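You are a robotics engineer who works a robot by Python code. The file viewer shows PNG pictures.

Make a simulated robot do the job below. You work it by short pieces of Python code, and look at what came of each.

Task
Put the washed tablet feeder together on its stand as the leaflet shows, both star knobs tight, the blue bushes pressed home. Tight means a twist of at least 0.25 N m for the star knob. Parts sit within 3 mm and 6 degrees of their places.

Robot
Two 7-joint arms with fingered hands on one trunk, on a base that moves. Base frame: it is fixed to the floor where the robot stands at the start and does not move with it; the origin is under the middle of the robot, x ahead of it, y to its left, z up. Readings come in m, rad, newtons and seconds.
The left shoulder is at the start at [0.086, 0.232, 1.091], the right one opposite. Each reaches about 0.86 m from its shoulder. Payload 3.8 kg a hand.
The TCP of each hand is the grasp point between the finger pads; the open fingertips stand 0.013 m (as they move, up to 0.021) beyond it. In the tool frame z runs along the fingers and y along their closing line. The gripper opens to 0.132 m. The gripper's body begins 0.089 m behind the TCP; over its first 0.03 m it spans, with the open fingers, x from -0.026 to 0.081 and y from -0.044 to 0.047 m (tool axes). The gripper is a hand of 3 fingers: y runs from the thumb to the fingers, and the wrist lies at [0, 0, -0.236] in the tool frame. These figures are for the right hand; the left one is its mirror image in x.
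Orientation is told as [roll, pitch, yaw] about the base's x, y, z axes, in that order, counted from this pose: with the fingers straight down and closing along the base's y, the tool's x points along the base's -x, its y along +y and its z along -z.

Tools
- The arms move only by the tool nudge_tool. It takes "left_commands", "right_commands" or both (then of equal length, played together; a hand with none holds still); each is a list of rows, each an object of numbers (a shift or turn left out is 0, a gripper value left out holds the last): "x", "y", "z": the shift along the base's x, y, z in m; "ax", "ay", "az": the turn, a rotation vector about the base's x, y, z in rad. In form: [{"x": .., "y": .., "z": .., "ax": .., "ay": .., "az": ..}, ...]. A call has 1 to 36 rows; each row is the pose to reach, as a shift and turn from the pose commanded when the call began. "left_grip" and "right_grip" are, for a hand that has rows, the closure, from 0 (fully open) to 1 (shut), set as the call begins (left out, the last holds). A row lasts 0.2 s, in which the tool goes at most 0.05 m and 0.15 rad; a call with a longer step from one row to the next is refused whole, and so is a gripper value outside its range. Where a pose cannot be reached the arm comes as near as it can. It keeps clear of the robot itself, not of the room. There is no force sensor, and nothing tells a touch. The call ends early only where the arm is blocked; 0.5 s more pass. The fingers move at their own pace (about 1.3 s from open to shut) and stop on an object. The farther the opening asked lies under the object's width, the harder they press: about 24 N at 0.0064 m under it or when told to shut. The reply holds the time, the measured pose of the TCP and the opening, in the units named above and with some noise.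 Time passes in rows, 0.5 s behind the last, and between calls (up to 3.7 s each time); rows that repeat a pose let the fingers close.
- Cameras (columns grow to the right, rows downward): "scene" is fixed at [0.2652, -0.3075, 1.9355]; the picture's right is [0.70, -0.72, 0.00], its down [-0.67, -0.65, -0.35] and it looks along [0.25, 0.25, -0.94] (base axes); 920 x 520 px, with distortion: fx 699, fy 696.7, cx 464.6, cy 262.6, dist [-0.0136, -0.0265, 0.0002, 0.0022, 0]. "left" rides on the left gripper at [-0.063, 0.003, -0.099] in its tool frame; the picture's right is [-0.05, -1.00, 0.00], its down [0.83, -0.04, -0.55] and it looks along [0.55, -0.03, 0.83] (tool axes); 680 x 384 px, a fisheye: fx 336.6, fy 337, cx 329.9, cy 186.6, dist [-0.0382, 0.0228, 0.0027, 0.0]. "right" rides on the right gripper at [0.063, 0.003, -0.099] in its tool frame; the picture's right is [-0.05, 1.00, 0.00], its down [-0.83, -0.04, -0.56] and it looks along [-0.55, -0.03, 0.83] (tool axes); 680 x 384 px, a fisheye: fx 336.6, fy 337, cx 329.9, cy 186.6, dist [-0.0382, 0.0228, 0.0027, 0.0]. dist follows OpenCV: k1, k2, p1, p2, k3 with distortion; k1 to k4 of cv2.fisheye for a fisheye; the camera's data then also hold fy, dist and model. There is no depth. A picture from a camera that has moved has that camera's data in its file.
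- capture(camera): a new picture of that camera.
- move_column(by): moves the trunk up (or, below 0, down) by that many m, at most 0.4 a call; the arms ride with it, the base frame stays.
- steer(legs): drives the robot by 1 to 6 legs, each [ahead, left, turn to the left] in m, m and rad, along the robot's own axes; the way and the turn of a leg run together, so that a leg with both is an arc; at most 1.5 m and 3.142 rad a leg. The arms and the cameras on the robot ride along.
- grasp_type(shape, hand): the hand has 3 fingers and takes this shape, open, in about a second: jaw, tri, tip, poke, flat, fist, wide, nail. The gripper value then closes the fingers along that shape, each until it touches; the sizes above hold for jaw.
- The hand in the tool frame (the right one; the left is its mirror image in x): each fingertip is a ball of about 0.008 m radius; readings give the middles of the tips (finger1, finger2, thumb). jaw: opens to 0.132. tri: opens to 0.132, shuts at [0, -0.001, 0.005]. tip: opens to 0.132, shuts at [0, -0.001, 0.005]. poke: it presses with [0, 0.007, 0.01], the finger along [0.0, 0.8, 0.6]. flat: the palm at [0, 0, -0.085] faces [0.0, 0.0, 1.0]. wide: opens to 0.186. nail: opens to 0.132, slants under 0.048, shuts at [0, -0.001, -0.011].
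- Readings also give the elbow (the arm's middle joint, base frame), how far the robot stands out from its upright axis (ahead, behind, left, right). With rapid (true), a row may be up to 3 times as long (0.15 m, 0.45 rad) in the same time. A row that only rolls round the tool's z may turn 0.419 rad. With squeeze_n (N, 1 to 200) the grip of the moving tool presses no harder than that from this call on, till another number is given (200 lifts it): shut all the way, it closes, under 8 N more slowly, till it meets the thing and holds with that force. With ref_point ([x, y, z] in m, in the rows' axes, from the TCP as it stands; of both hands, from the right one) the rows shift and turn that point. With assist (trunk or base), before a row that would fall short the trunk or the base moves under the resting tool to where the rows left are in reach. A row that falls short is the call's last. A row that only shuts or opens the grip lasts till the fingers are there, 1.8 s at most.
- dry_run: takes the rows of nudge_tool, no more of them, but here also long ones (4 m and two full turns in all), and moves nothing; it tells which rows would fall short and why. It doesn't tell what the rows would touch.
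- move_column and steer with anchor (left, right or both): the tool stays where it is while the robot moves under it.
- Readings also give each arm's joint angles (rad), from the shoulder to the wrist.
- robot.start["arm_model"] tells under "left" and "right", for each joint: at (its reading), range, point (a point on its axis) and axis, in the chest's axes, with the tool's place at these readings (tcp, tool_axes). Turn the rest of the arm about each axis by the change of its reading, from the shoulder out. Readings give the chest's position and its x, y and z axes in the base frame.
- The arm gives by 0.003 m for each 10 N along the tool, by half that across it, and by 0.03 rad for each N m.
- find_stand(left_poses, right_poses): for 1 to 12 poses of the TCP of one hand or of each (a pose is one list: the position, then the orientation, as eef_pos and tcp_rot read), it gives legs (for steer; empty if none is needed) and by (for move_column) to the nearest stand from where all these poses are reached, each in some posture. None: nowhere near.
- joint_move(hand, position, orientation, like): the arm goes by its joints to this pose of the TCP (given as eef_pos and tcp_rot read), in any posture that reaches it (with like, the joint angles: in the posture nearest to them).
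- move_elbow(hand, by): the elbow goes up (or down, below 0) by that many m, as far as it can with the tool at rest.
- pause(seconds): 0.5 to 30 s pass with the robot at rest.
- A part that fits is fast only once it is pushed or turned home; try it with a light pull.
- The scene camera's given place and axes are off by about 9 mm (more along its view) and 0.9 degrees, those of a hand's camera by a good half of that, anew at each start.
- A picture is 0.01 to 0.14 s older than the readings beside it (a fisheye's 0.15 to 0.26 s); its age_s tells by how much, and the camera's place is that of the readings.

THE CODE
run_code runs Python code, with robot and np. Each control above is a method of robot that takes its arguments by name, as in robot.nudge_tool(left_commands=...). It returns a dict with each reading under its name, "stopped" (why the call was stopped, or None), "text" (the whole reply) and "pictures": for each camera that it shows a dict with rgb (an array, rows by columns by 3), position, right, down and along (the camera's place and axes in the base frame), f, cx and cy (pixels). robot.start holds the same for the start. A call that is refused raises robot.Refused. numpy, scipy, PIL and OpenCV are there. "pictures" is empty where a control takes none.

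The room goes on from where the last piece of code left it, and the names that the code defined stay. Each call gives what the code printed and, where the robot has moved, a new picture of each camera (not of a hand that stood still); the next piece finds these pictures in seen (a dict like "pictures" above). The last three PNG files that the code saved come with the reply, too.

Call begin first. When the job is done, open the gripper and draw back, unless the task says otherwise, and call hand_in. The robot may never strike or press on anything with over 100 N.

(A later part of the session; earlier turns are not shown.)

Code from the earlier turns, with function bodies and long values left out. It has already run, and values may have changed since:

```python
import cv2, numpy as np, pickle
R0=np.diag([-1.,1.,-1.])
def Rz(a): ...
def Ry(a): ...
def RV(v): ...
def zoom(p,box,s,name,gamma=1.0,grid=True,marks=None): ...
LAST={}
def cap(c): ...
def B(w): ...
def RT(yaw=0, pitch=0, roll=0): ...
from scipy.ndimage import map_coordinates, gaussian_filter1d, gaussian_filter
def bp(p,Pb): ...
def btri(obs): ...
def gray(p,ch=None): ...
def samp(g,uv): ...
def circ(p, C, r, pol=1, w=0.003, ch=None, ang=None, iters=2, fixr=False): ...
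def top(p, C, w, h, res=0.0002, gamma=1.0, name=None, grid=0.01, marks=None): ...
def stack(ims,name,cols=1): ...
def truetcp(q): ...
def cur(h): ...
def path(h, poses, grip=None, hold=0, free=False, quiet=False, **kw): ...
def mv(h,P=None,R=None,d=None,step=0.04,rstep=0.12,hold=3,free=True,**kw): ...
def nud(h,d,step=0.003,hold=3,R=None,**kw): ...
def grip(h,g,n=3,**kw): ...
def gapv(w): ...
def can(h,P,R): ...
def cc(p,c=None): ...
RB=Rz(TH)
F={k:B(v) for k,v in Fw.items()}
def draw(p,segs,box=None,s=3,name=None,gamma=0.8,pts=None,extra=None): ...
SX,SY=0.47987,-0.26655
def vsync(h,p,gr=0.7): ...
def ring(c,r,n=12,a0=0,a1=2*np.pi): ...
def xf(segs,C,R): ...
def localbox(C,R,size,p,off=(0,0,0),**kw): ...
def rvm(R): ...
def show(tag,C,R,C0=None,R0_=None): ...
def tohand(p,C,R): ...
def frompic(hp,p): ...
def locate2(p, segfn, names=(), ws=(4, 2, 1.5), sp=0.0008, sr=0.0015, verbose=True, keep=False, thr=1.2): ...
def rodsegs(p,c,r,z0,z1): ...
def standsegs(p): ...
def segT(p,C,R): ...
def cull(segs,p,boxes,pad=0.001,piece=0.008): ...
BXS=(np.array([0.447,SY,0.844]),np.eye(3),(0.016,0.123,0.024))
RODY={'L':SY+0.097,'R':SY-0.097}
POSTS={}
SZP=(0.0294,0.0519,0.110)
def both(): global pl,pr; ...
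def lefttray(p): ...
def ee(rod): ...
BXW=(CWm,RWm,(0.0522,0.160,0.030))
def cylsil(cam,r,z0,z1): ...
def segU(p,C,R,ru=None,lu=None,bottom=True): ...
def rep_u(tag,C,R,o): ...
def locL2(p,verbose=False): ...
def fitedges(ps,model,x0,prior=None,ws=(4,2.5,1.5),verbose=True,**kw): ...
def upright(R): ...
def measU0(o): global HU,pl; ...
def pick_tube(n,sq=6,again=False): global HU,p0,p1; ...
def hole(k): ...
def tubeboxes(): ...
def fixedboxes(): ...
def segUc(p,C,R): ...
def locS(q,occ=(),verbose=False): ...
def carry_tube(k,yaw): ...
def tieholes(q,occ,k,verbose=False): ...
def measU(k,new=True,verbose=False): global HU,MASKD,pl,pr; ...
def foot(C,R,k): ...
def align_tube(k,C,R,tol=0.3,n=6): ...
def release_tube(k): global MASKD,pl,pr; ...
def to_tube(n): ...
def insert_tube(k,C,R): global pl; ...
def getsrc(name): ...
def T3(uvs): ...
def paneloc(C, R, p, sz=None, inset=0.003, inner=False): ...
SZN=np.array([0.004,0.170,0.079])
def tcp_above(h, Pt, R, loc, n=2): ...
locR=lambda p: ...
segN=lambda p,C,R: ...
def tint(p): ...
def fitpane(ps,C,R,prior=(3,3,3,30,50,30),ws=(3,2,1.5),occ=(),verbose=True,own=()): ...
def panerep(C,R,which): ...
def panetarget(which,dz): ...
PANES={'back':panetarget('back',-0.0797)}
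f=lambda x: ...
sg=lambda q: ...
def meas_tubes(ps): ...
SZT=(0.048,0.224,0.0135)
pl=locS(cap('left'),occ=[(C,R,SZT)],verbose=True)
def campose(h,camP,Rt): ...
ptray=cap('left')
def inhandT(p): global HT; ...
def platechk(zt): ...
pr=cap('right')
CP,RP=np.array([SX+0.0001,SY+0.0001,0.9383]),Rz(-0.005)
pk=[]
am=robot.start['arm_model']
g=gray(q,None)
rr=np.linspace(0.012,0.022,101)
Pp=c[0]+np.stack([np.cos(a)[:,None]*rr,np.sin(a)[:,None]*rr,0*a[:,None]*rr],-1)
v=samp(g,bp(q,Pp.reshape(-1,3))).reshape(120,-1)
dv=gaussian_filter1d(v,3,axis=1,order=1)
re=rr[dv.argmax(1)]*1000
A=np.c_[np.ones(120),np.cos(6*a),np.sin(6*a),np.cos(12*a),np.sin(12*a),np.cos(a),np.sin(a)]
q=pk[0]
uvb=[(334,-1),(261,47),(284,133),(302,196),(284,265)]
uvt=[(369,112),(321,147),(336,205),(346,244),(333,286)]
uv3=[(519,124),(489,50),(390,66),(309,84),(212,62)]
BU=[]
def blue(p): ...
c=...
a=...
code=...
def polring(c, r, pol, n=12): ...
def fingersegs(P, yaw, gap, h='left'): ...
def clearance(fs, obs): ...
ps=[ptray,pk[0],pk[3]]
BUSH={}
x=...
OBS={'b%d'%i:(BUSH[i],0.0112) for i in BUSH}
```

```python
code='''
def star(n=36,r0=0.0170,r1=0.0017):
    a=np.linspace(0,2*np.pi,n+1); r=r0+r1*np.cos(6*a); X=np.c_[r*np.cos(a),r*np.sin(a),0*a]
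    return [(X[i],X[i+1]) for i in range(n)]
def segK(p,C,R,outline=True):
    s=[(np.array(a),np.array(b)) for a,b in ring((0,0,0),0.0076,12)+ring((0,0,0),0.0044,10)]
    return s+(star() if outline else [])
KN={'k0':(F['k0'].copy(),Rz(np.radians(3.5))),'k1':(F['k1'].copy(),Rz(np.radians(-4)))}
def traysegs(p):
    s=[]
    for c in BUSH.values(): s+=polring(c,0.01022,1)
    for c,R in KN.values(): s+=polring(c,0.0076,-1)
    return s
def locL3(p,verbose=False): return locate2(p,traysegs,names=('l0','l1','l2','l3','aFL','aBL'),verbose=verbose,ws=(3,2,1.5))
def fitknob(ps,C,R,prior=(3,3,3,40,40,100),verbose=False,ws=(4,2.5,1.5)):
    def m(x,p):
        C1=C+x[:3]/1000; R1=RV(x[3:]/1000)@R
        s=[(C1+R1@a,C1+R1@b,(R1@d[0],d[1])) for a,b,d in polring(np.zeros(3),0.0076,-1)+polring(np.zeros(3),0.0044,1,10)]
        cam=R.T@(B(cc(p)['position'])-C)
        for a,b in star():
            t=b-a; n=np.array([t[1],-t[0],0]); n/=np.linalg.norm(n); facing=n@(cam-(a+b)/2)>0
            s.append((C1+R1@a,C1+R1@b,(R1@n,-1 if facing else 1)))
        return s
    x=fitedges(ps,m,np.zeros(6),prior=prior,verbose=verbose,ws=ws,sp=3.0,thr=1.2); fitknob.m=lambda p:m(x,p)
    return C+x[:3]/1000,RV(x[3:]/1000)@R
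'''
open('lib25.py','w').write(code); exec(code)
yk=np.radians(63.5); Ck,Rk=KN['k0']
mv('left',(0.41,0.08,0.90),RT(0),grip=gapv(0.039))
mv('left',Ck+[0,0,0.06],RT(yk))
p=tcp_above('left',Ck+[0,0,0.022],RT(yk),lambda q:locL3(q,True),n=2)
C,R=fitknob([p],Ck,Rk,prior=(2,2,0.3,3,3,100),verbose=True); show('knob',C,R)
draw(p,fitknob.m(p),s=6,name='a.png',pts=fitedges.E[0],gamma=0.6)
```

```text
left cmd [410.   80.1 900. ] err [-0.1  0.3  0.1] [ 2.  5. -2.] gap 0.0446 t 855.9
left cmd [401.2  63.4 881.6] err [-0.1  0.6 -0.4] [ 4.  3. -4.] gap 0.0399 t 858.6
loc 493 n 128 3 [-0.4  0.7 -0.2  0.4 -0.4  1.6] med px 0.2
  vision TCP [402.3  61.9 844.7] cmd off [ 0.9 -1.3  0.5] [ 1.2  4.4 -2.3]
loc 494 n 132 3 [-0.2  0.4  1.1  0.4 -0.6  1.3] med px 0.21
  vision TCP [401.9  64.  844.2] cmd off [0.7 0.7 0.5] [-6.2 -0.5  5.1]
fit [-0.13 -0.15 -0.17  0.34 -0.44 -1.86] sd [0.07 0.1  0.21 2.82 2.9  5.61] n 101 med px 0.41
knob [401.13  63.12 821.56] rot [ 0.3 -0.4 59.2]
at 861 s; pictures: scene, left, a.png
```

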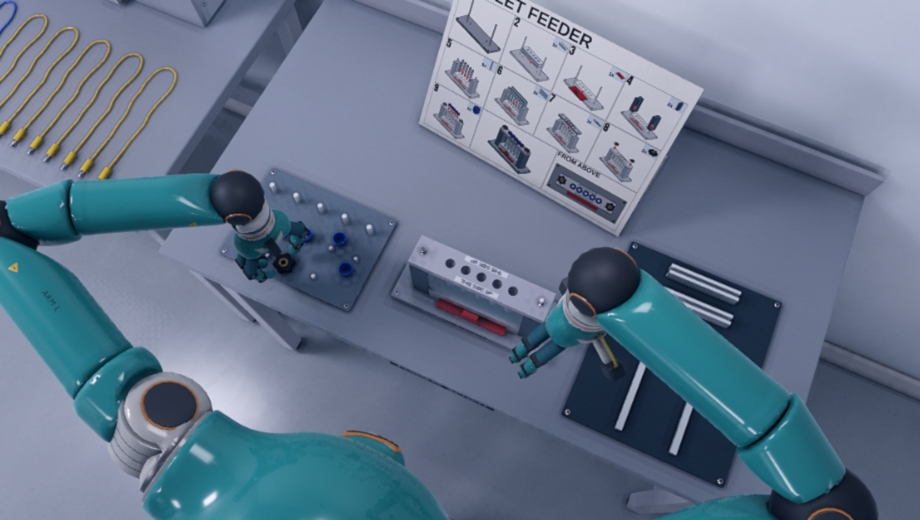

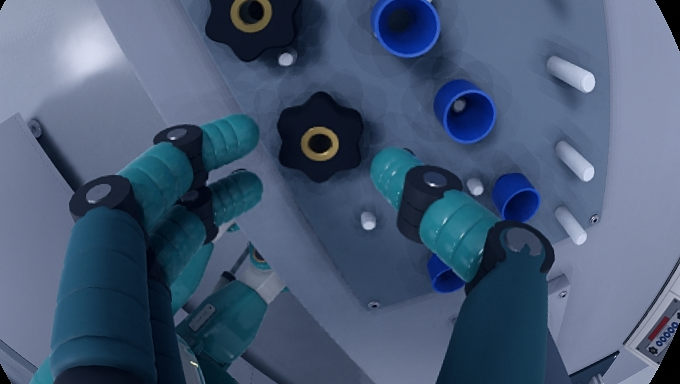

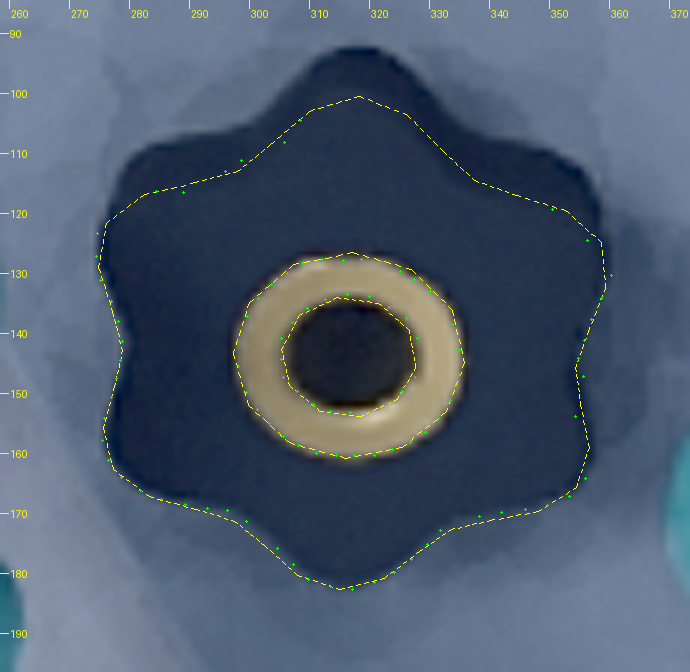

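```python
Rb=RB.T@RT(yk); Pg=C+[0,0,0.0008]-0.0008*Rb[:,1]
mv('left',Pg+[0,0,0.008],RT(yk),step=0.007,free=False,quiet=True)
p=locL3(cap('left'),True); vsync('left',p)
mv('left',Pg,RT(yk),step=0.004,free=False)
p0=locL3(cap('left'),True); t,Rt=truetcp(cc(p0)); print('tcp off',((t-Pg)*1000).round(1))
grip('left',1.0,n=5,squeeze_n=20)
del KN['k0']; del OBS['k0']
p1=locL3(cap('left'),True); C,R=fitknob([p1],C,R,prior=(2,2,0.5,20,20,200)); HK=tohand(p1,C,R)
def showK(HK,h='left'):
    z=HK[1][:,2]; print('  knob in hand',(HK[0]*1000).round(2),'axis',(z[:2]*1000).round(1),'lobe angle',round((np.degrees(np.arctan2(HK[1][1,0],HK[1][0,0]))+30)%60-30,1))
showK(HK); print(LAST['left_fingertips'])
nud('left',(0,0,30),step=0.006)
p2=cap('left'); p2['dc']=p1['dc'].copy(); C,R=fitknob([p2],*frompic(HK,p2),prior=(2,2,1,40,40,100),verbose=True); HK=tohand(p2,C,R); showK(HK)
draw(p2,fitknob.m(p2),s=6,name='a.png',pts=fitedges.E[0],gamma=0.6)
```

```text
loc 495 n 144 3 [0.7 0.5 0.7 0.4 0.5 0.6] med px 0.29
  vision TCP [401.   62.7 828.9] cmd off [-0.8 -0.  -1.4] [ 0.9 -4.  -1.1]
left cmd [401.8  62.8 822.4] err [-0.2  1.2 -0.4] [ 2. -3.  2.] gap 0.0399 t 863.5
loc 496 n 152 3 [ 0.2  0.3  0.4  1.  -0.4  1.8] med px 0.3
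tcp off [ 0.8  0.7 -0.3]
left cmd [401.8  62.8 822.4] err [-0.2  1.2 -0.4] [ 2. -3.  2.] gap 0.0319 t 864.9
loc 497 n 124 3 [ 0.2  0.2  0.3  0.6 -0.8  1.3] med px 0.27
  knob in hand [2.01 2.38 0.75] axis [ 8.7 26.1] lobe angle -1.7
[[-0.0123, 0.0232, 0.0052], [0.0117, 0.0228, 0.0053], [0.0006, -0.0231, 0.0032]]
left cmd [401.8  62.8 852.4] err [ 1.6  2.3 -0.5] [ 2. -1.  2.] gap 0.0319 t 866.8
fit [ -0.19  -0.2   -0.26  -9.62 -10.98  -2.46] sd [0.09 0.16 0.29 7.47 7.36 5.41] n 105 med px 0.42
  knob in hand [2.28 2.45 1.01] axis [ 4.9 40.2] lobe angle -1.6
at 867 s; pictures: scene, left, a.png
```

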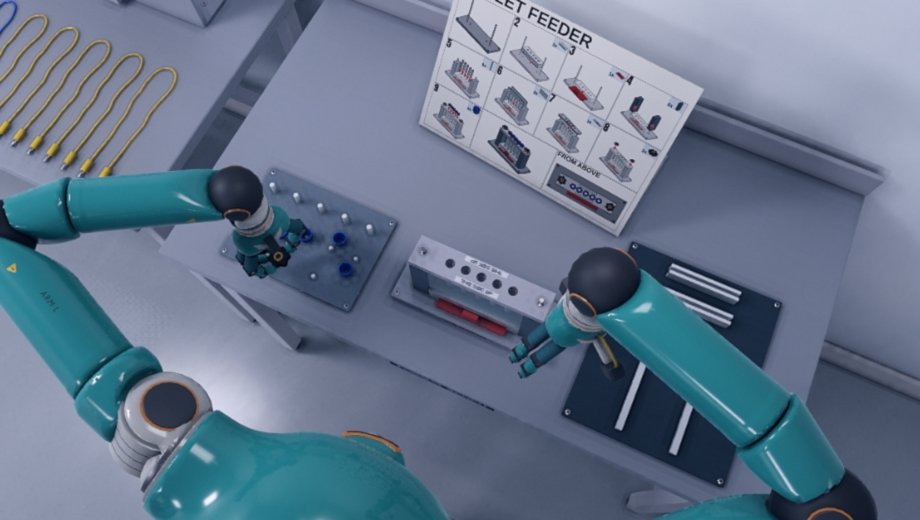

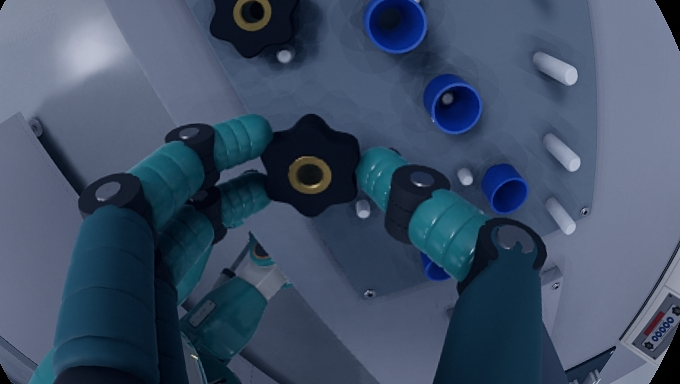

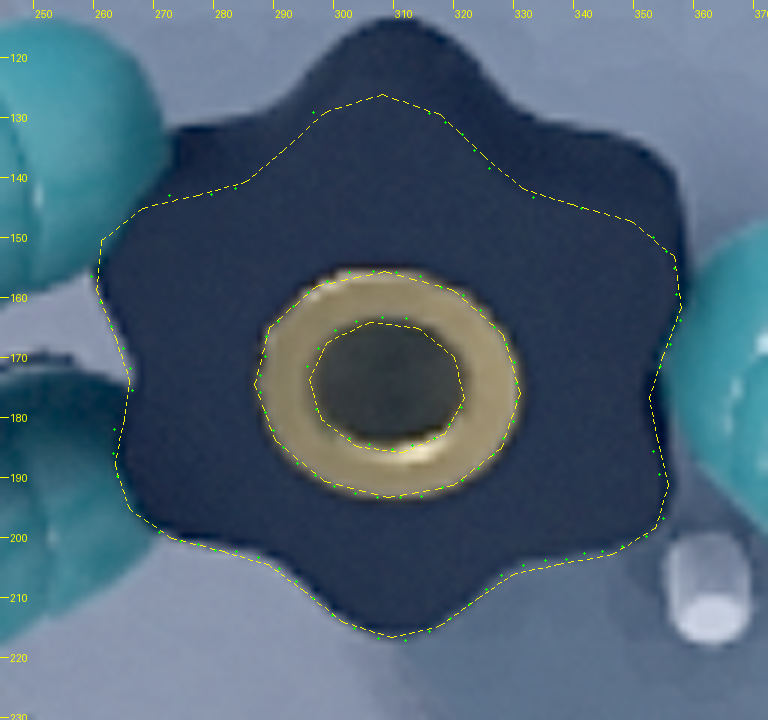

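```python
code='''
def plateocc(): return [(CP,RP,SZT)]
def segs2(p,occ=()):
    occ=list(occ); pb_=[(C,R,SZP) for C,R in POSTS.values()]; pan=[(C,R,SZN) for C,R in PANES.values()]
    s=cull(standsegs(p),p,occ+[BXW,BXS]+pb_+plateocc()+pan)
    for k,(C,R) in POSTS.items():
        s+=cull(xf(localbox(C,R,SZP,p,inset=0.002),C,R),p,occ+[BXW]+plateocc()+pan+[(C2,R2,SZP) for k2,(C2,R2) in POSTS.items() if k2!=k],pad=0.0003)
    s+=cull(xf(segT(p,CP,RP)[:-16],CP,RP),p,occ)
    return s
def locT(q,occ=(),verbose=False): return locate2(q,lambda p:segs2(p,occ),names=('aFL','aBL','aFR','aBR','l0','l1','s0','s1'),verbose=verbose)
def kbox(C): return (np.array(C),np.eye(3),(0.037,0.037,0.016))
'''
open('lib26.py','w').write(code); exec(code)
RL=np.array([SX,RODY['L'],0.952]); RR=np.array([SX,RODY['R'],0.952])
Rwr=RB@Rz(1.45)@Ry(-0.55)@R0
print(can('right',(0.465,-0.30,0.985),Rwr))
mv('right',(0.45,-0.36,1.02),Rwr); mv('right',(0.465,-0.30,0.985),Rwr)
mv('left',(None,None,1.0),step=0.03)
mv('left',(0.46,-0.10,1.0),RT(2.0))
print(LAST['left_joint angles'])
for y in(2.6,3.0,3.2,3.4): print(y,can('left',(0.48,-0.17,0.98),RT(y)))
```

```text
True
right cmd [ 449.9 -360.1 1020. ] err [-0.3 -0.5  0. ] [-2. -3. -4.] gap 0.1317 t 868.9
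right cmd [ 465.  -299.7  984.9] err [-0.2  1.4 -0.6] [-4. -1. -3.] gap 0.1317 t 870.0
left cmd [ 401.5   63.2 1000. ] err [-1.7  2.1  0.1] [ 2. -1.  2.] gap 0.0314 t 871.7
left cmd [ 459.7 -100.1 1000. ] err [-1.7 -0.6  0. ] [ 3.  3. -2.] gap 0.0311 t 874.1
[2.077, 1.159, -1.098, 1.948, -1.241, 1.777, 1.73]
2.6 True
3.0 True
3.2 True
3.4 True
at 874 s; pictures: scene, right, left
```

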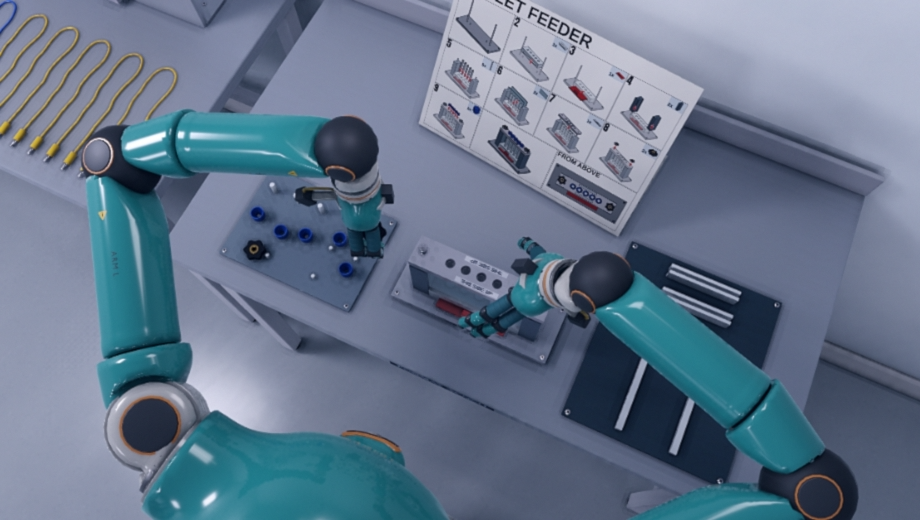

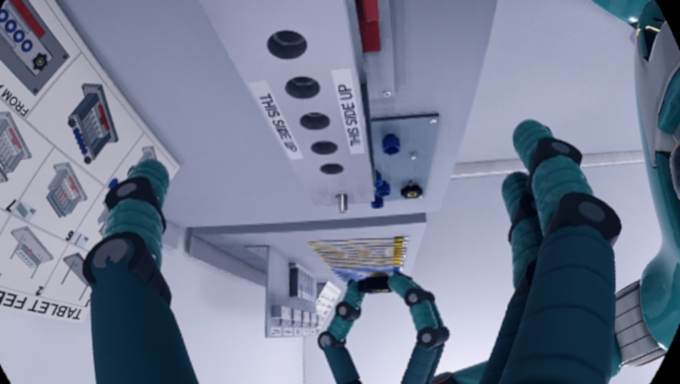

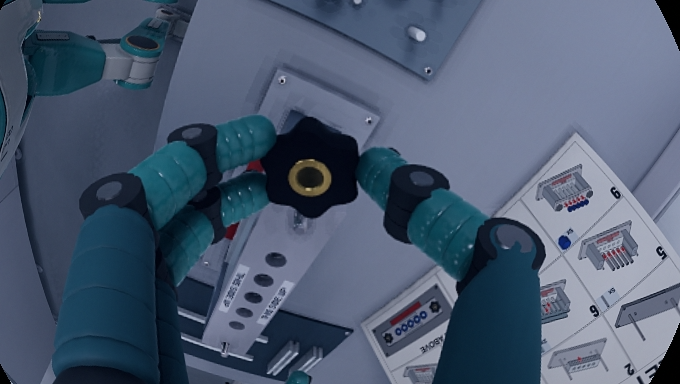

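```python
Y0=2.65
def tcpK(Ck,yaw,off): # TCP for a knob whose top centre is at off in the tool frame
    Rr=RT(yaw); return np.array(Ck)-RB.T@Rr@off,Rr
Pt,Rr=tcpK(RL+[0,0,0.0155+0.025],Y0,HK[0]); mv('left',Pt,Rr,step=0.025)
Pt,Rr=tcpK(RL+[0,0,0.0155+0.008],Y0,HK[0]); mv('left',Pt,Rr,step=0.008)
both(); print(LAST['left_joint angles'],LAST['left_fingertips'])
C,R=frompic(HK,pl); locT(pl,[kbox(C)],True); locT(pr,[kbox(C)],True)
C,R=fitknob([pl],*frompic(HK,pl),prior=(2,2,1.5,60,60,100),verbose=True); HK=tohand(pl,C,R); showK(HK); show('knob own',C,R,RL)
stack([draw(pl,fitknob.m(pl),s=5,pts=fitedges.E[0],gamma=0.6),draw(pr,fitknob.m(pr)+xf(star(),C-R[:,2]*0.011,R)+rodsegs(pr,RL[:2],0.0037,0.939,0.952),box=(300,180,390,260),s=9,gamma=0.6)],'a.png',2)
```

```text
left cmd [ 479.3 -166.4  993.7] err [ 1.2 -0.4  1.1] [ 0. -1. -1.] gap 0.031 t 876.0
left cmd [ 478.9 -166.3  976.8] err [-0.5  0.2  1.6] [ 0. -1. -1.] gap 0.031 t 877.3
[2.128, 0.963, -1.206, 1.826, -1.3, 1.7, 2.435] [[-0.0118, 0.0223, 0.0048], [0.0123, 0.024, 0.0056], [0.0006, -0.0231, 0.0032]]
loc 499 n 239 4 [ 0.2 -0.2 -1.4 -1.1  0.2 -1.9] med px 0.16
loc 500 n 171 1 [-0.2  0.5 -0.9 -0.9  2.   1. ] med px 0.25
fit [  0.5   -0.08   0.63 -26.67  31.57  23.15] sd [0.18 0.12 0.33 8.57 8.   6.67] n 91 med px 0.47
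  knob in hand [2.76 2.29 0.38] axis [20.5  1.6] lobe angle -2.8
knob own [-0.24  0.77 23.79] rot [  18.7    4.2 1651.4]
at 877 s; pictures: scene, left, a.png
```

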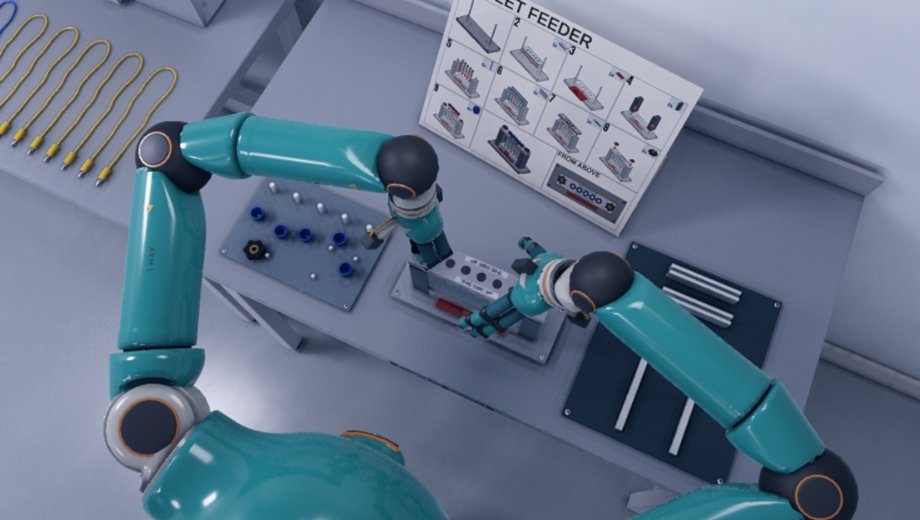

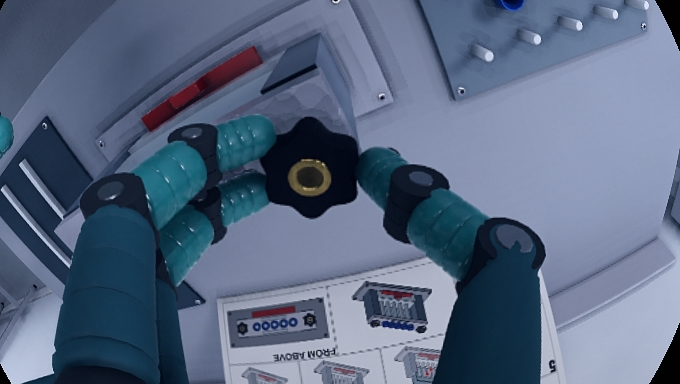

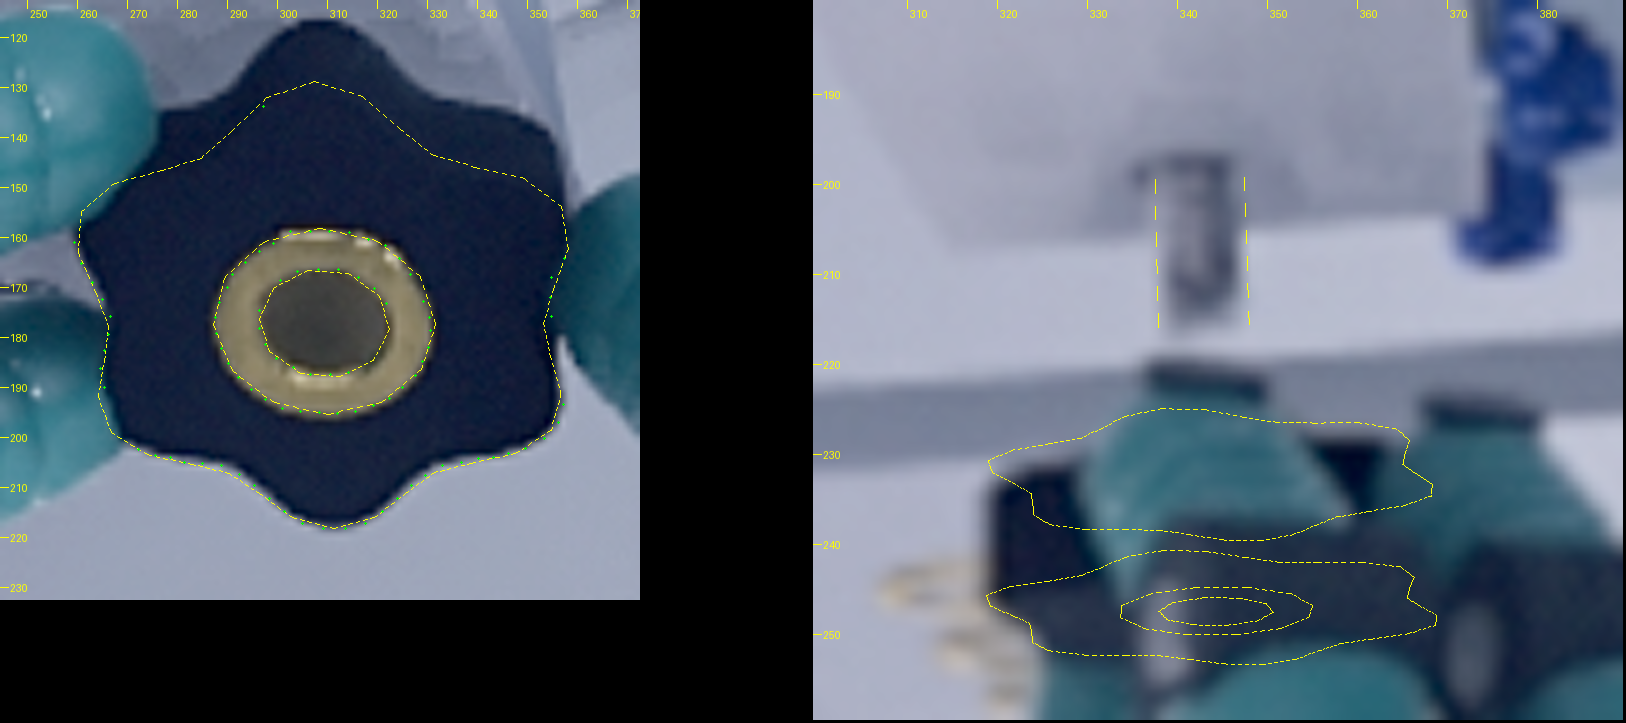

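```python
def turnpath(Ck,y0,y1,off,dz=0,step=0.14):
    n=int(np.ceil(abs(y1-y0)/step)); return [tcpK(np.array(Ck)+[0,0,dz*i/n],y0+(y1-y0)*i/n,off) for i in range(1,n+1)]
Ch=RL+[0,0,0.0155+0.008]
path('left',turnpath(Ch,Y0,np.pi/2,HK[0]),hold=3)
both()
C,R=frompic(HK,pl); locT(pl,[kbox(C)],True); locT(pr,[kbox(C)],True)
C,R=fitknob([pl],*frompic(HK,pl),prior=(2,2,1.5,60,60,100),verbose=True); HK=tohand(pl,C,R); showK(HK); show('knob own',C,R,RL)
stack([draw(pl,fitknob.m(pl),s=5,pts=fitedges.E[0],gamma=0.6),draw(pr,fitknob.m(pr)+xf(star(),C-R[:,2]*0.010,R)+rodsegs(pr,RL[:2],0.0037,0.939,0.952),box=(300,180,390,260),s=9,gamma=0.6)],'a.png',2)
zoom(pr,(300,180,390,260),10,'b.png',gamma=0.5)
```

```text
left cmd [ 482.2 -166.8  975.9] err [0.9 1.9 0.2] [-2.  2.  4.] gap 0.031 t 879.6
loc 501 n 308 3 [ 0.1 -0.5  0.3 -2.7  0.1 -1.4] med px 0.28
loc 502 n 177 1 [-0.2  0.5 -0.6 -1.2  1.8  1.1] med px 0.24
fit [-0.07 -0.07 -0.08 -3.11 -8.81  2.89] sd [0.04 0.21 0.31 7.2  8.52 6.47] n 93 med px 0.41
  knob in hand [2.83 2.36 0.47] axis [17.4 10.3] lobe angle -3.0
knob own [ 0.59  1.14 23.86] rot [  9.7 -11.5 581.7]
at 880 s; pictures: scene, left, a.png, b.png
```

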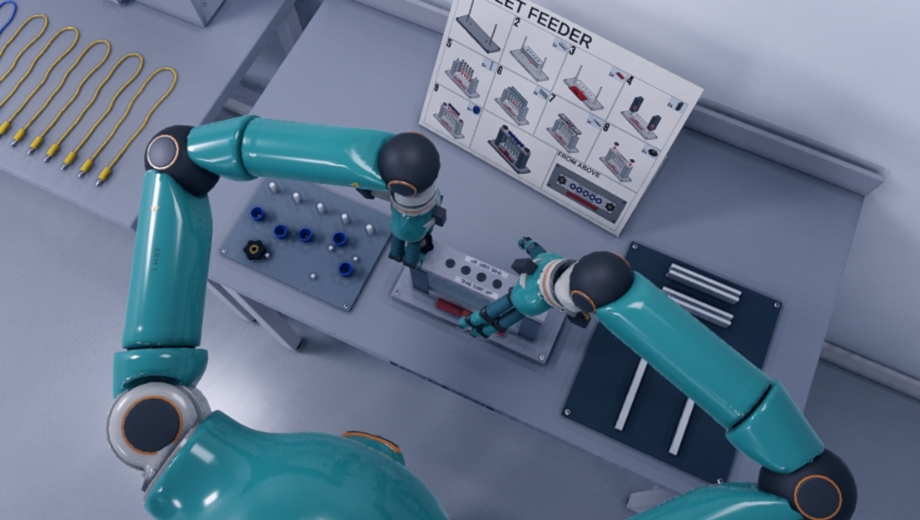

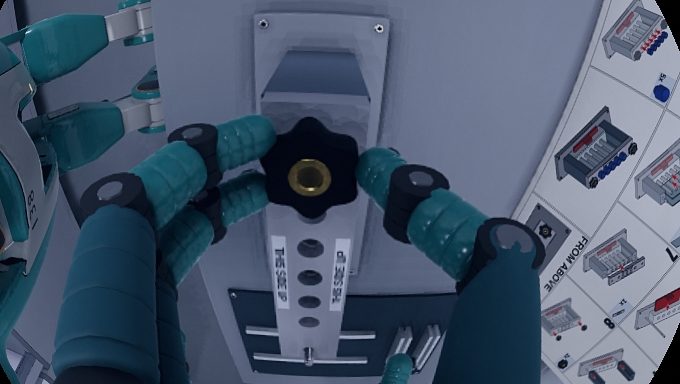

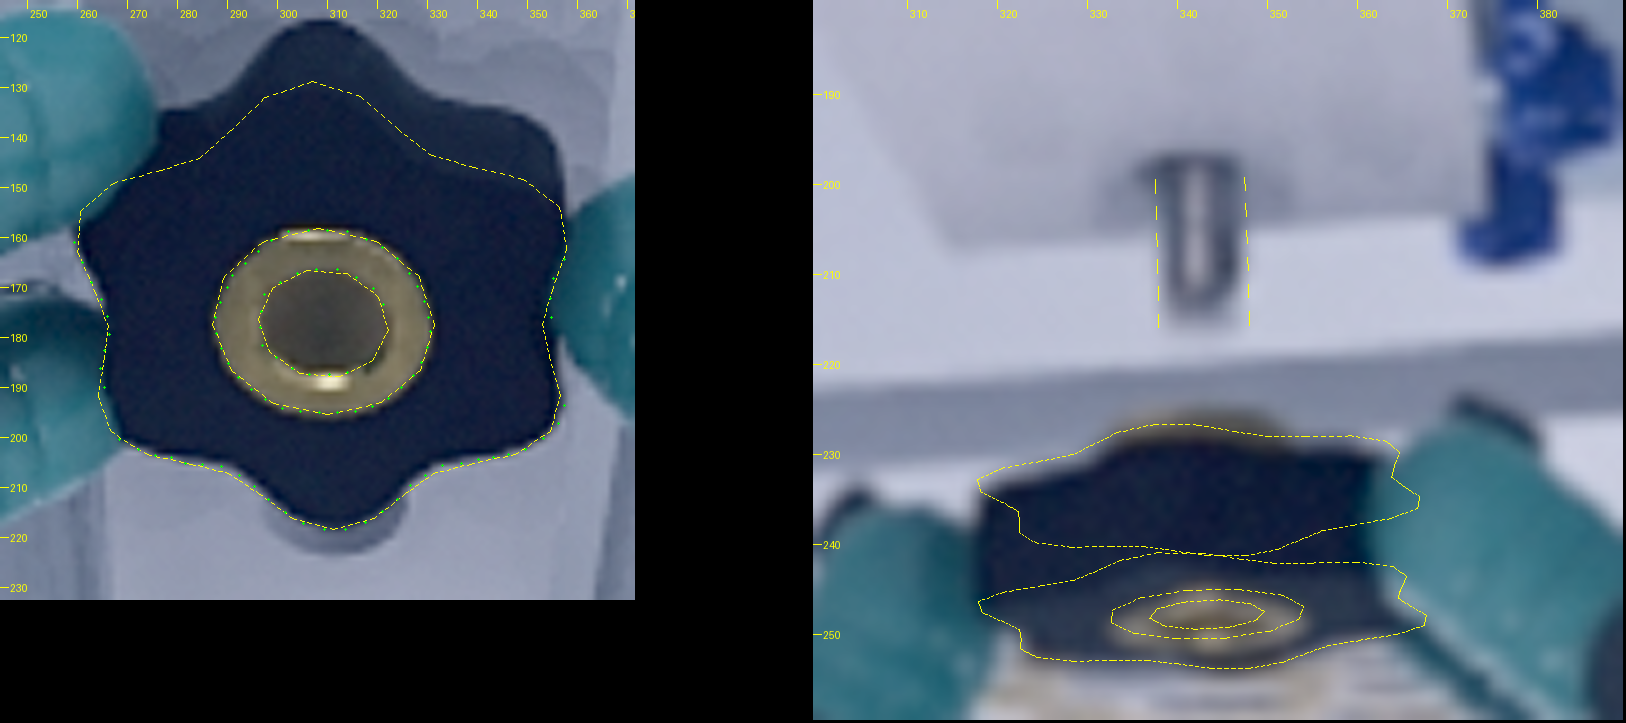

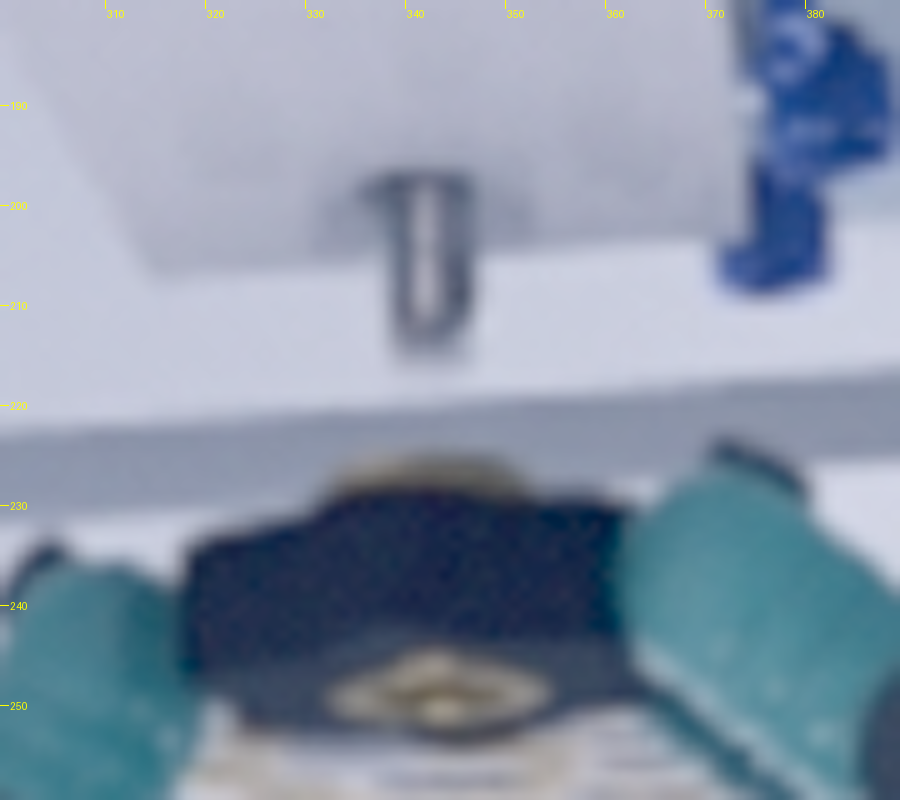

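```python
ims=[]; y=np.pi/2
for y1 in(0.0,-np.pi/2):
    path('left',turnpath(Ch,y,y1,HK[0]),hold=3); y=y1
    both(); C,R=frompic(HK,pl); locT(pl,[kbox(C)],True); locT(pr,[kbox(C)],True)
    C,R=fitknob([pl],*frompic(HK,pl),prior=(2,2,1.5,60,60,100)); showK(tohand(pl,C,R)); show('knob own',C,R,RL)
    ims.append(draw(pr,fitknob.m(pr)+xf(star(),C-R[:,2]*0.010,R)+rodsegs(pr,RL[:2],0.0037,0.939,0.952),box=(300,190,390,260),s=9,gamma=0.6))
stack(ims,'a.png',2); print(LAST['left_joint angles'])
```

```text
left cmd [ 482.7 -171.9  976. ] err [0.9 2.1 0.2] [-2. -2.  1.] gap 0.031 t 882.7
loc 503 n 334 4 [-0.3 -1.1 -0.5  0.4  0.   2. ] med px 0.25
loc 504 n 177 2 [-0.8  1.1  0.2 -0.7  1.9  0.6] med px 0.22
  knob in hand [2.92 2.34 0.53] axis [12.8 19.2] lobe angle -3.3
knob own [ 1.09  0.34 23.31] rot [ -15.1  -22.7 -986.9]
left cmd [ 477.5 -172.4  976. ] err [-0.8  1.7 -0.1] [-0. -5. -1.] gap 0.0309 t 885.8
loc 505 n 49 3 [ 0.7 -0.   0.4  0.  -0.9 -0.4] med px 0.31
loc 506 n 178 1 [-0.2  0.5  0.4 -0.6  1.5  0.6] med px 0.21
  knob in hand [4.36 2.44 2.02] axis [24.6 22.5] lobe angle -3.4
knob own [-0.08  1.35 22.58] rot [  -33.9   -22.5 -2557.9]
[2.047, 0.916, -1.084, 1.82, -1.358, 1.785, -1.754]
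at 886 s; pictures: scene, left, a.png
```

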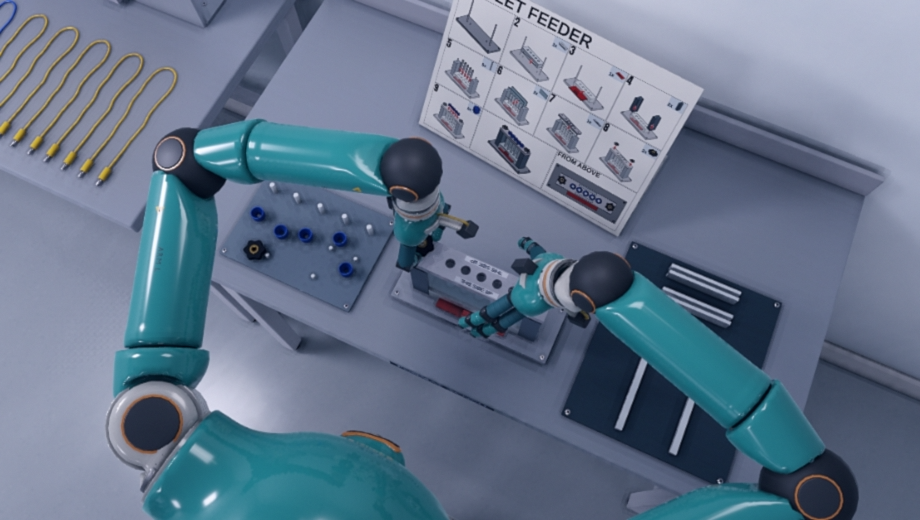

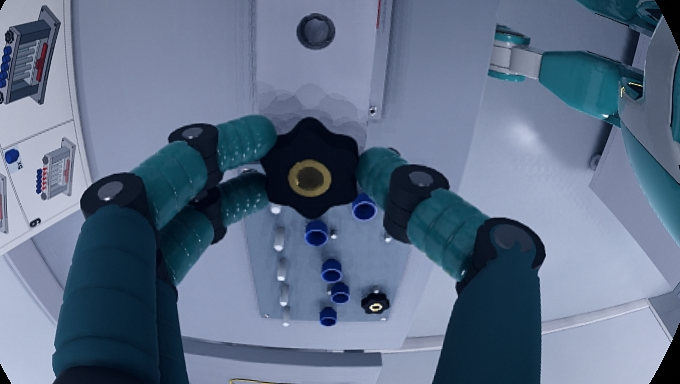

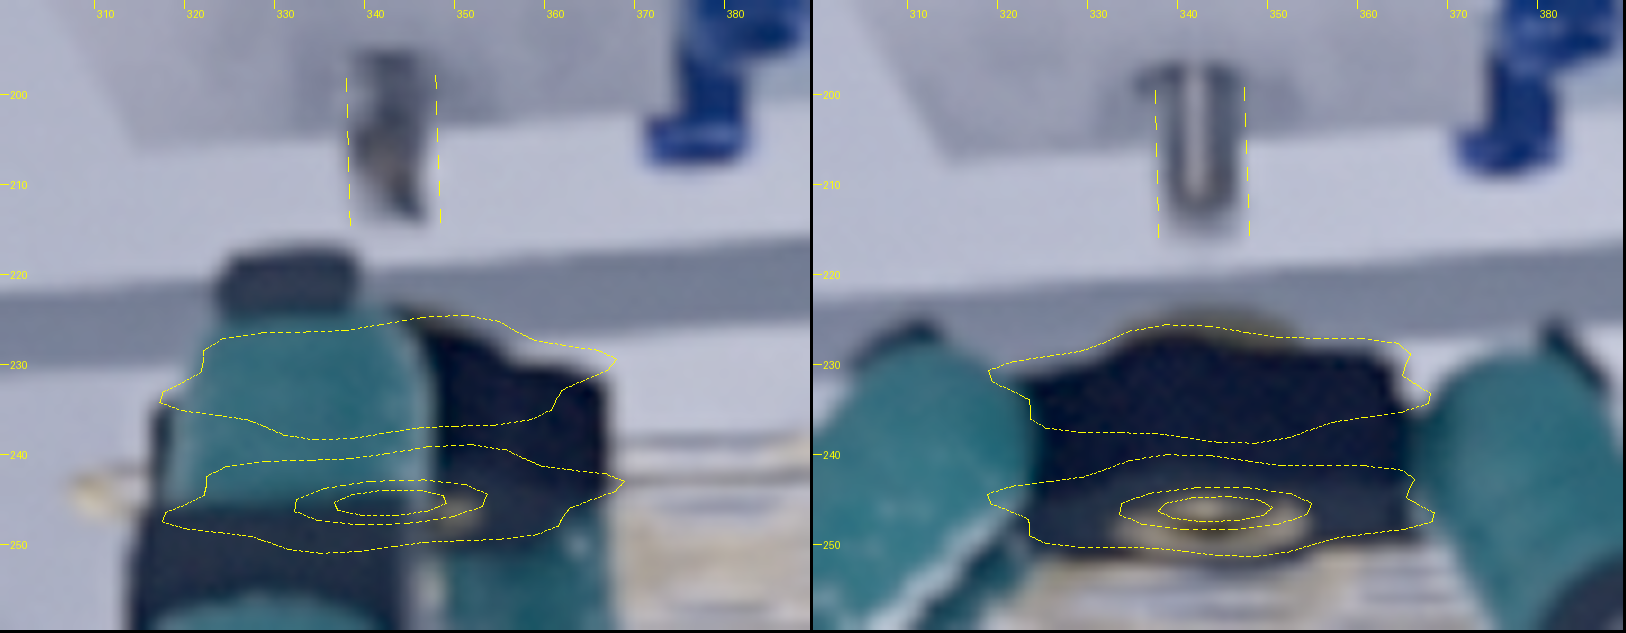

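```python
OFFK=np.array([0.0017,0.00235,-0.0007])
CK=RL+[-0.0004,-0.0004,0.0155+0.008]
path('left',turnpath(CK,-np.pi/2,np.pi/2,OFFK),hold=1,quiet=True)
CK[2]=0.952+0.0155+0.002
mv('left',*tcpK(CK,np.pi/2,OFFK),step=0.003,free=False)
def brass(p):
    q=dict(cc(p)); im=p['rgb'].astype(float); g=np.clip((im[...,0]+im[...,1]-1.7*im[...,2])*2+100,0,255).astype(np.uint8); q['rgb']=np.dstack([g]*3); return q
def kmeas(Cg,rod,show_=True,name='a.png'):
    global C,R
    both(); locT(pl,[kbox(Cg)]); locT(pr,[kbox(Cg)])
    C,R=frompic(HK,pl); C,R=fitknob([pl],C,R,prior=(2,2,0.3,60,60,200)); hk=tohand(pl,C,R); showK(hk)
    # brass ring centre in both pictures
    ob=[(pl,bp(pl,C)[0])]
    m=lambda x,p: polring(C+x/1000,0.0076,-1)
    x=fitedges([brass(pr)],m,np.zeros(3),prior=[2,0.01,3],ws=(3,2,1.5),verbose=False,sp=2.0,mask=False); ob.append((pr,bp(pr,C+x/1000)[0]))
    X,e=btri(ob); print('  knob top',((X-rod)*1000).round(2),'res',np.round(e,1),'rot',rvm(R)[:2],'cmd z',round((cur('left')[0][2]-rod[2])*1000,1))
    uv=bp(pr,rod)[0].astype(int)
    if name: stack([draw(pl,fitknob.m(pl),s=5,gamma=0.6),draw(pr,polring(X,0.0076,1)+rodsegs(pr,rod[:2],0.0037,0.939,0.952),box=(uv[0]-45,uv[1]-30,uv[0]+45,uv[1]+40),s=9,gamma=0.6)],name,2)
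    return X
X=kmeas(CK,RL)
```

```text
left cmd [ 481.8 -168.3  968.8] err [-0.5  2.3 -0.4] [1. 2. 4.] gap 0.0309 t 892.0
  knob in hand [3.09 2.03 0.44] axis [-22.8  28.1] lobe angle -2.8
  knob top [ 0.24  0.23 16.74] res [0.6 0.3] rot [-33.9 -17.4] cmd z 16.8
at 892 s; pictures: scene, left, a.png
```

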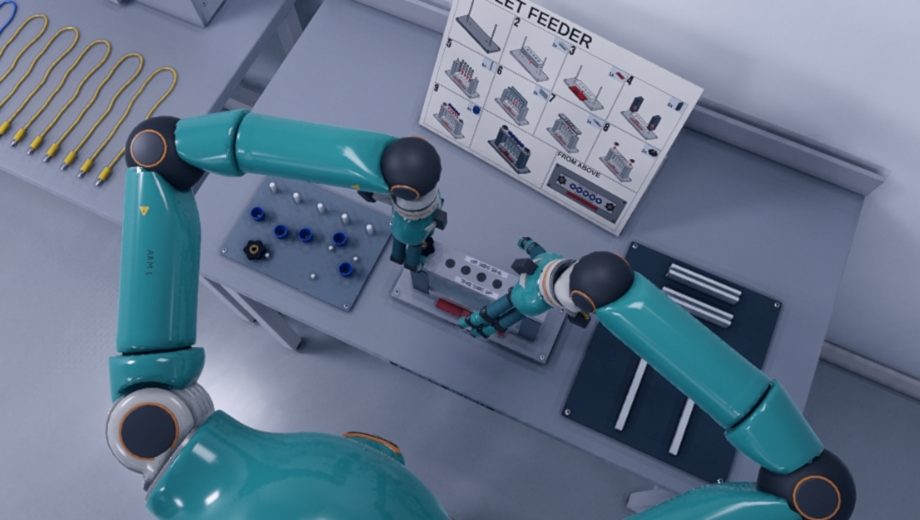

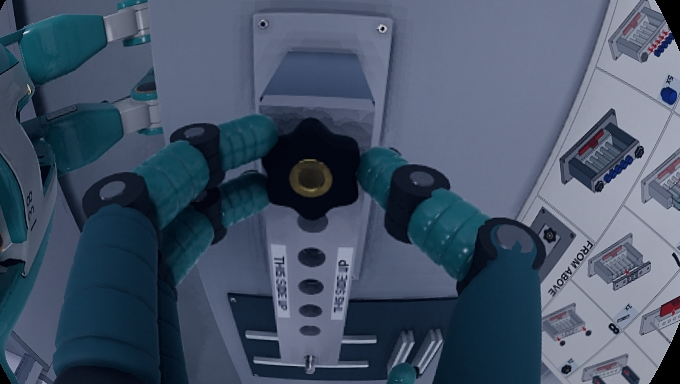

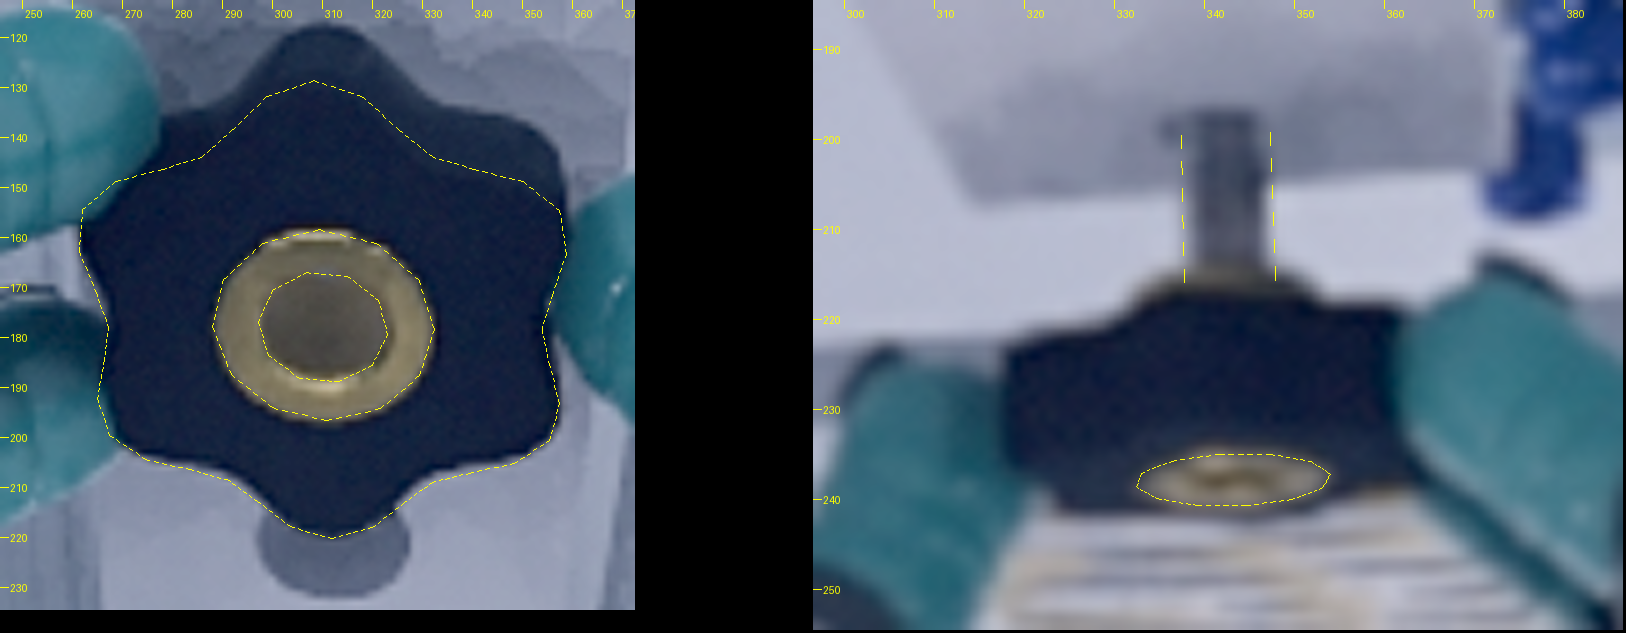

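```python
for i in range(4):
    CK[2]-=0.0015
    mv('left',*tcpK(CK,np.pi/2,OFFK),step=0.001,free=False)
    Xp=X; X=kmeas(CK,RL)
    if (X[2]-CK[2])>0.0008: break
```

```text
left cmd [ 481.8 -168.3  967.3] err [-0.7  1.5  0.5] [1. 2. 4.] gap 0.0309 t 893.1
  knob in hand [3.1  2.02 0.37] axis [-7.7 21. ] lobe angle -2.7
  knob top [-0.2   0.54 15.47] res [0.1 0. ] rot [-17.6 -14.6] cmd z 15.3
left cmd [ 481.8 -168.3  965.8] err [-0.7  1.5  0. ] [1. 2. 4.] gap 0.0309 t 894.2
  knob in hand [3.01 2.04 0.42] axis [-12.5  27.5] lobe angle -2.8
  knob top [ 0.03  0.32 13.59] res [0.4 0.2] rot [-22.7 -19.7] cmd z 13.8
left cmd [ 481.8 -168.3  964.3] err [-0.7  1.2  1. ] [3. 2. 6.] gap 0.0309 t 895.3
  knob in hand [2.98 2.05 0.46] axis [ 6.7 16.9] lobe angle -3.0
  knob top [ 0.09 -0.04 12.87] res [0.2 0.1] rot [  0.1 -15. ] cmd z 12.3
left cmd [ 481.8 -168.3  962.8] err [ 0.3  2.3 -0.5] [3. 4. 6.] gap 0.0311 t 896.4
  knob in hand [3.22 2.01 0.53] axis [24.8  7.6] lobe angle -2.6
  knob top [ 0.26 -0.11 11.4 ] res [0. 0.] rot [ 20.4 -11.5] cmd z 10.8
at 896 s; pictures: scene, left, a.png
```

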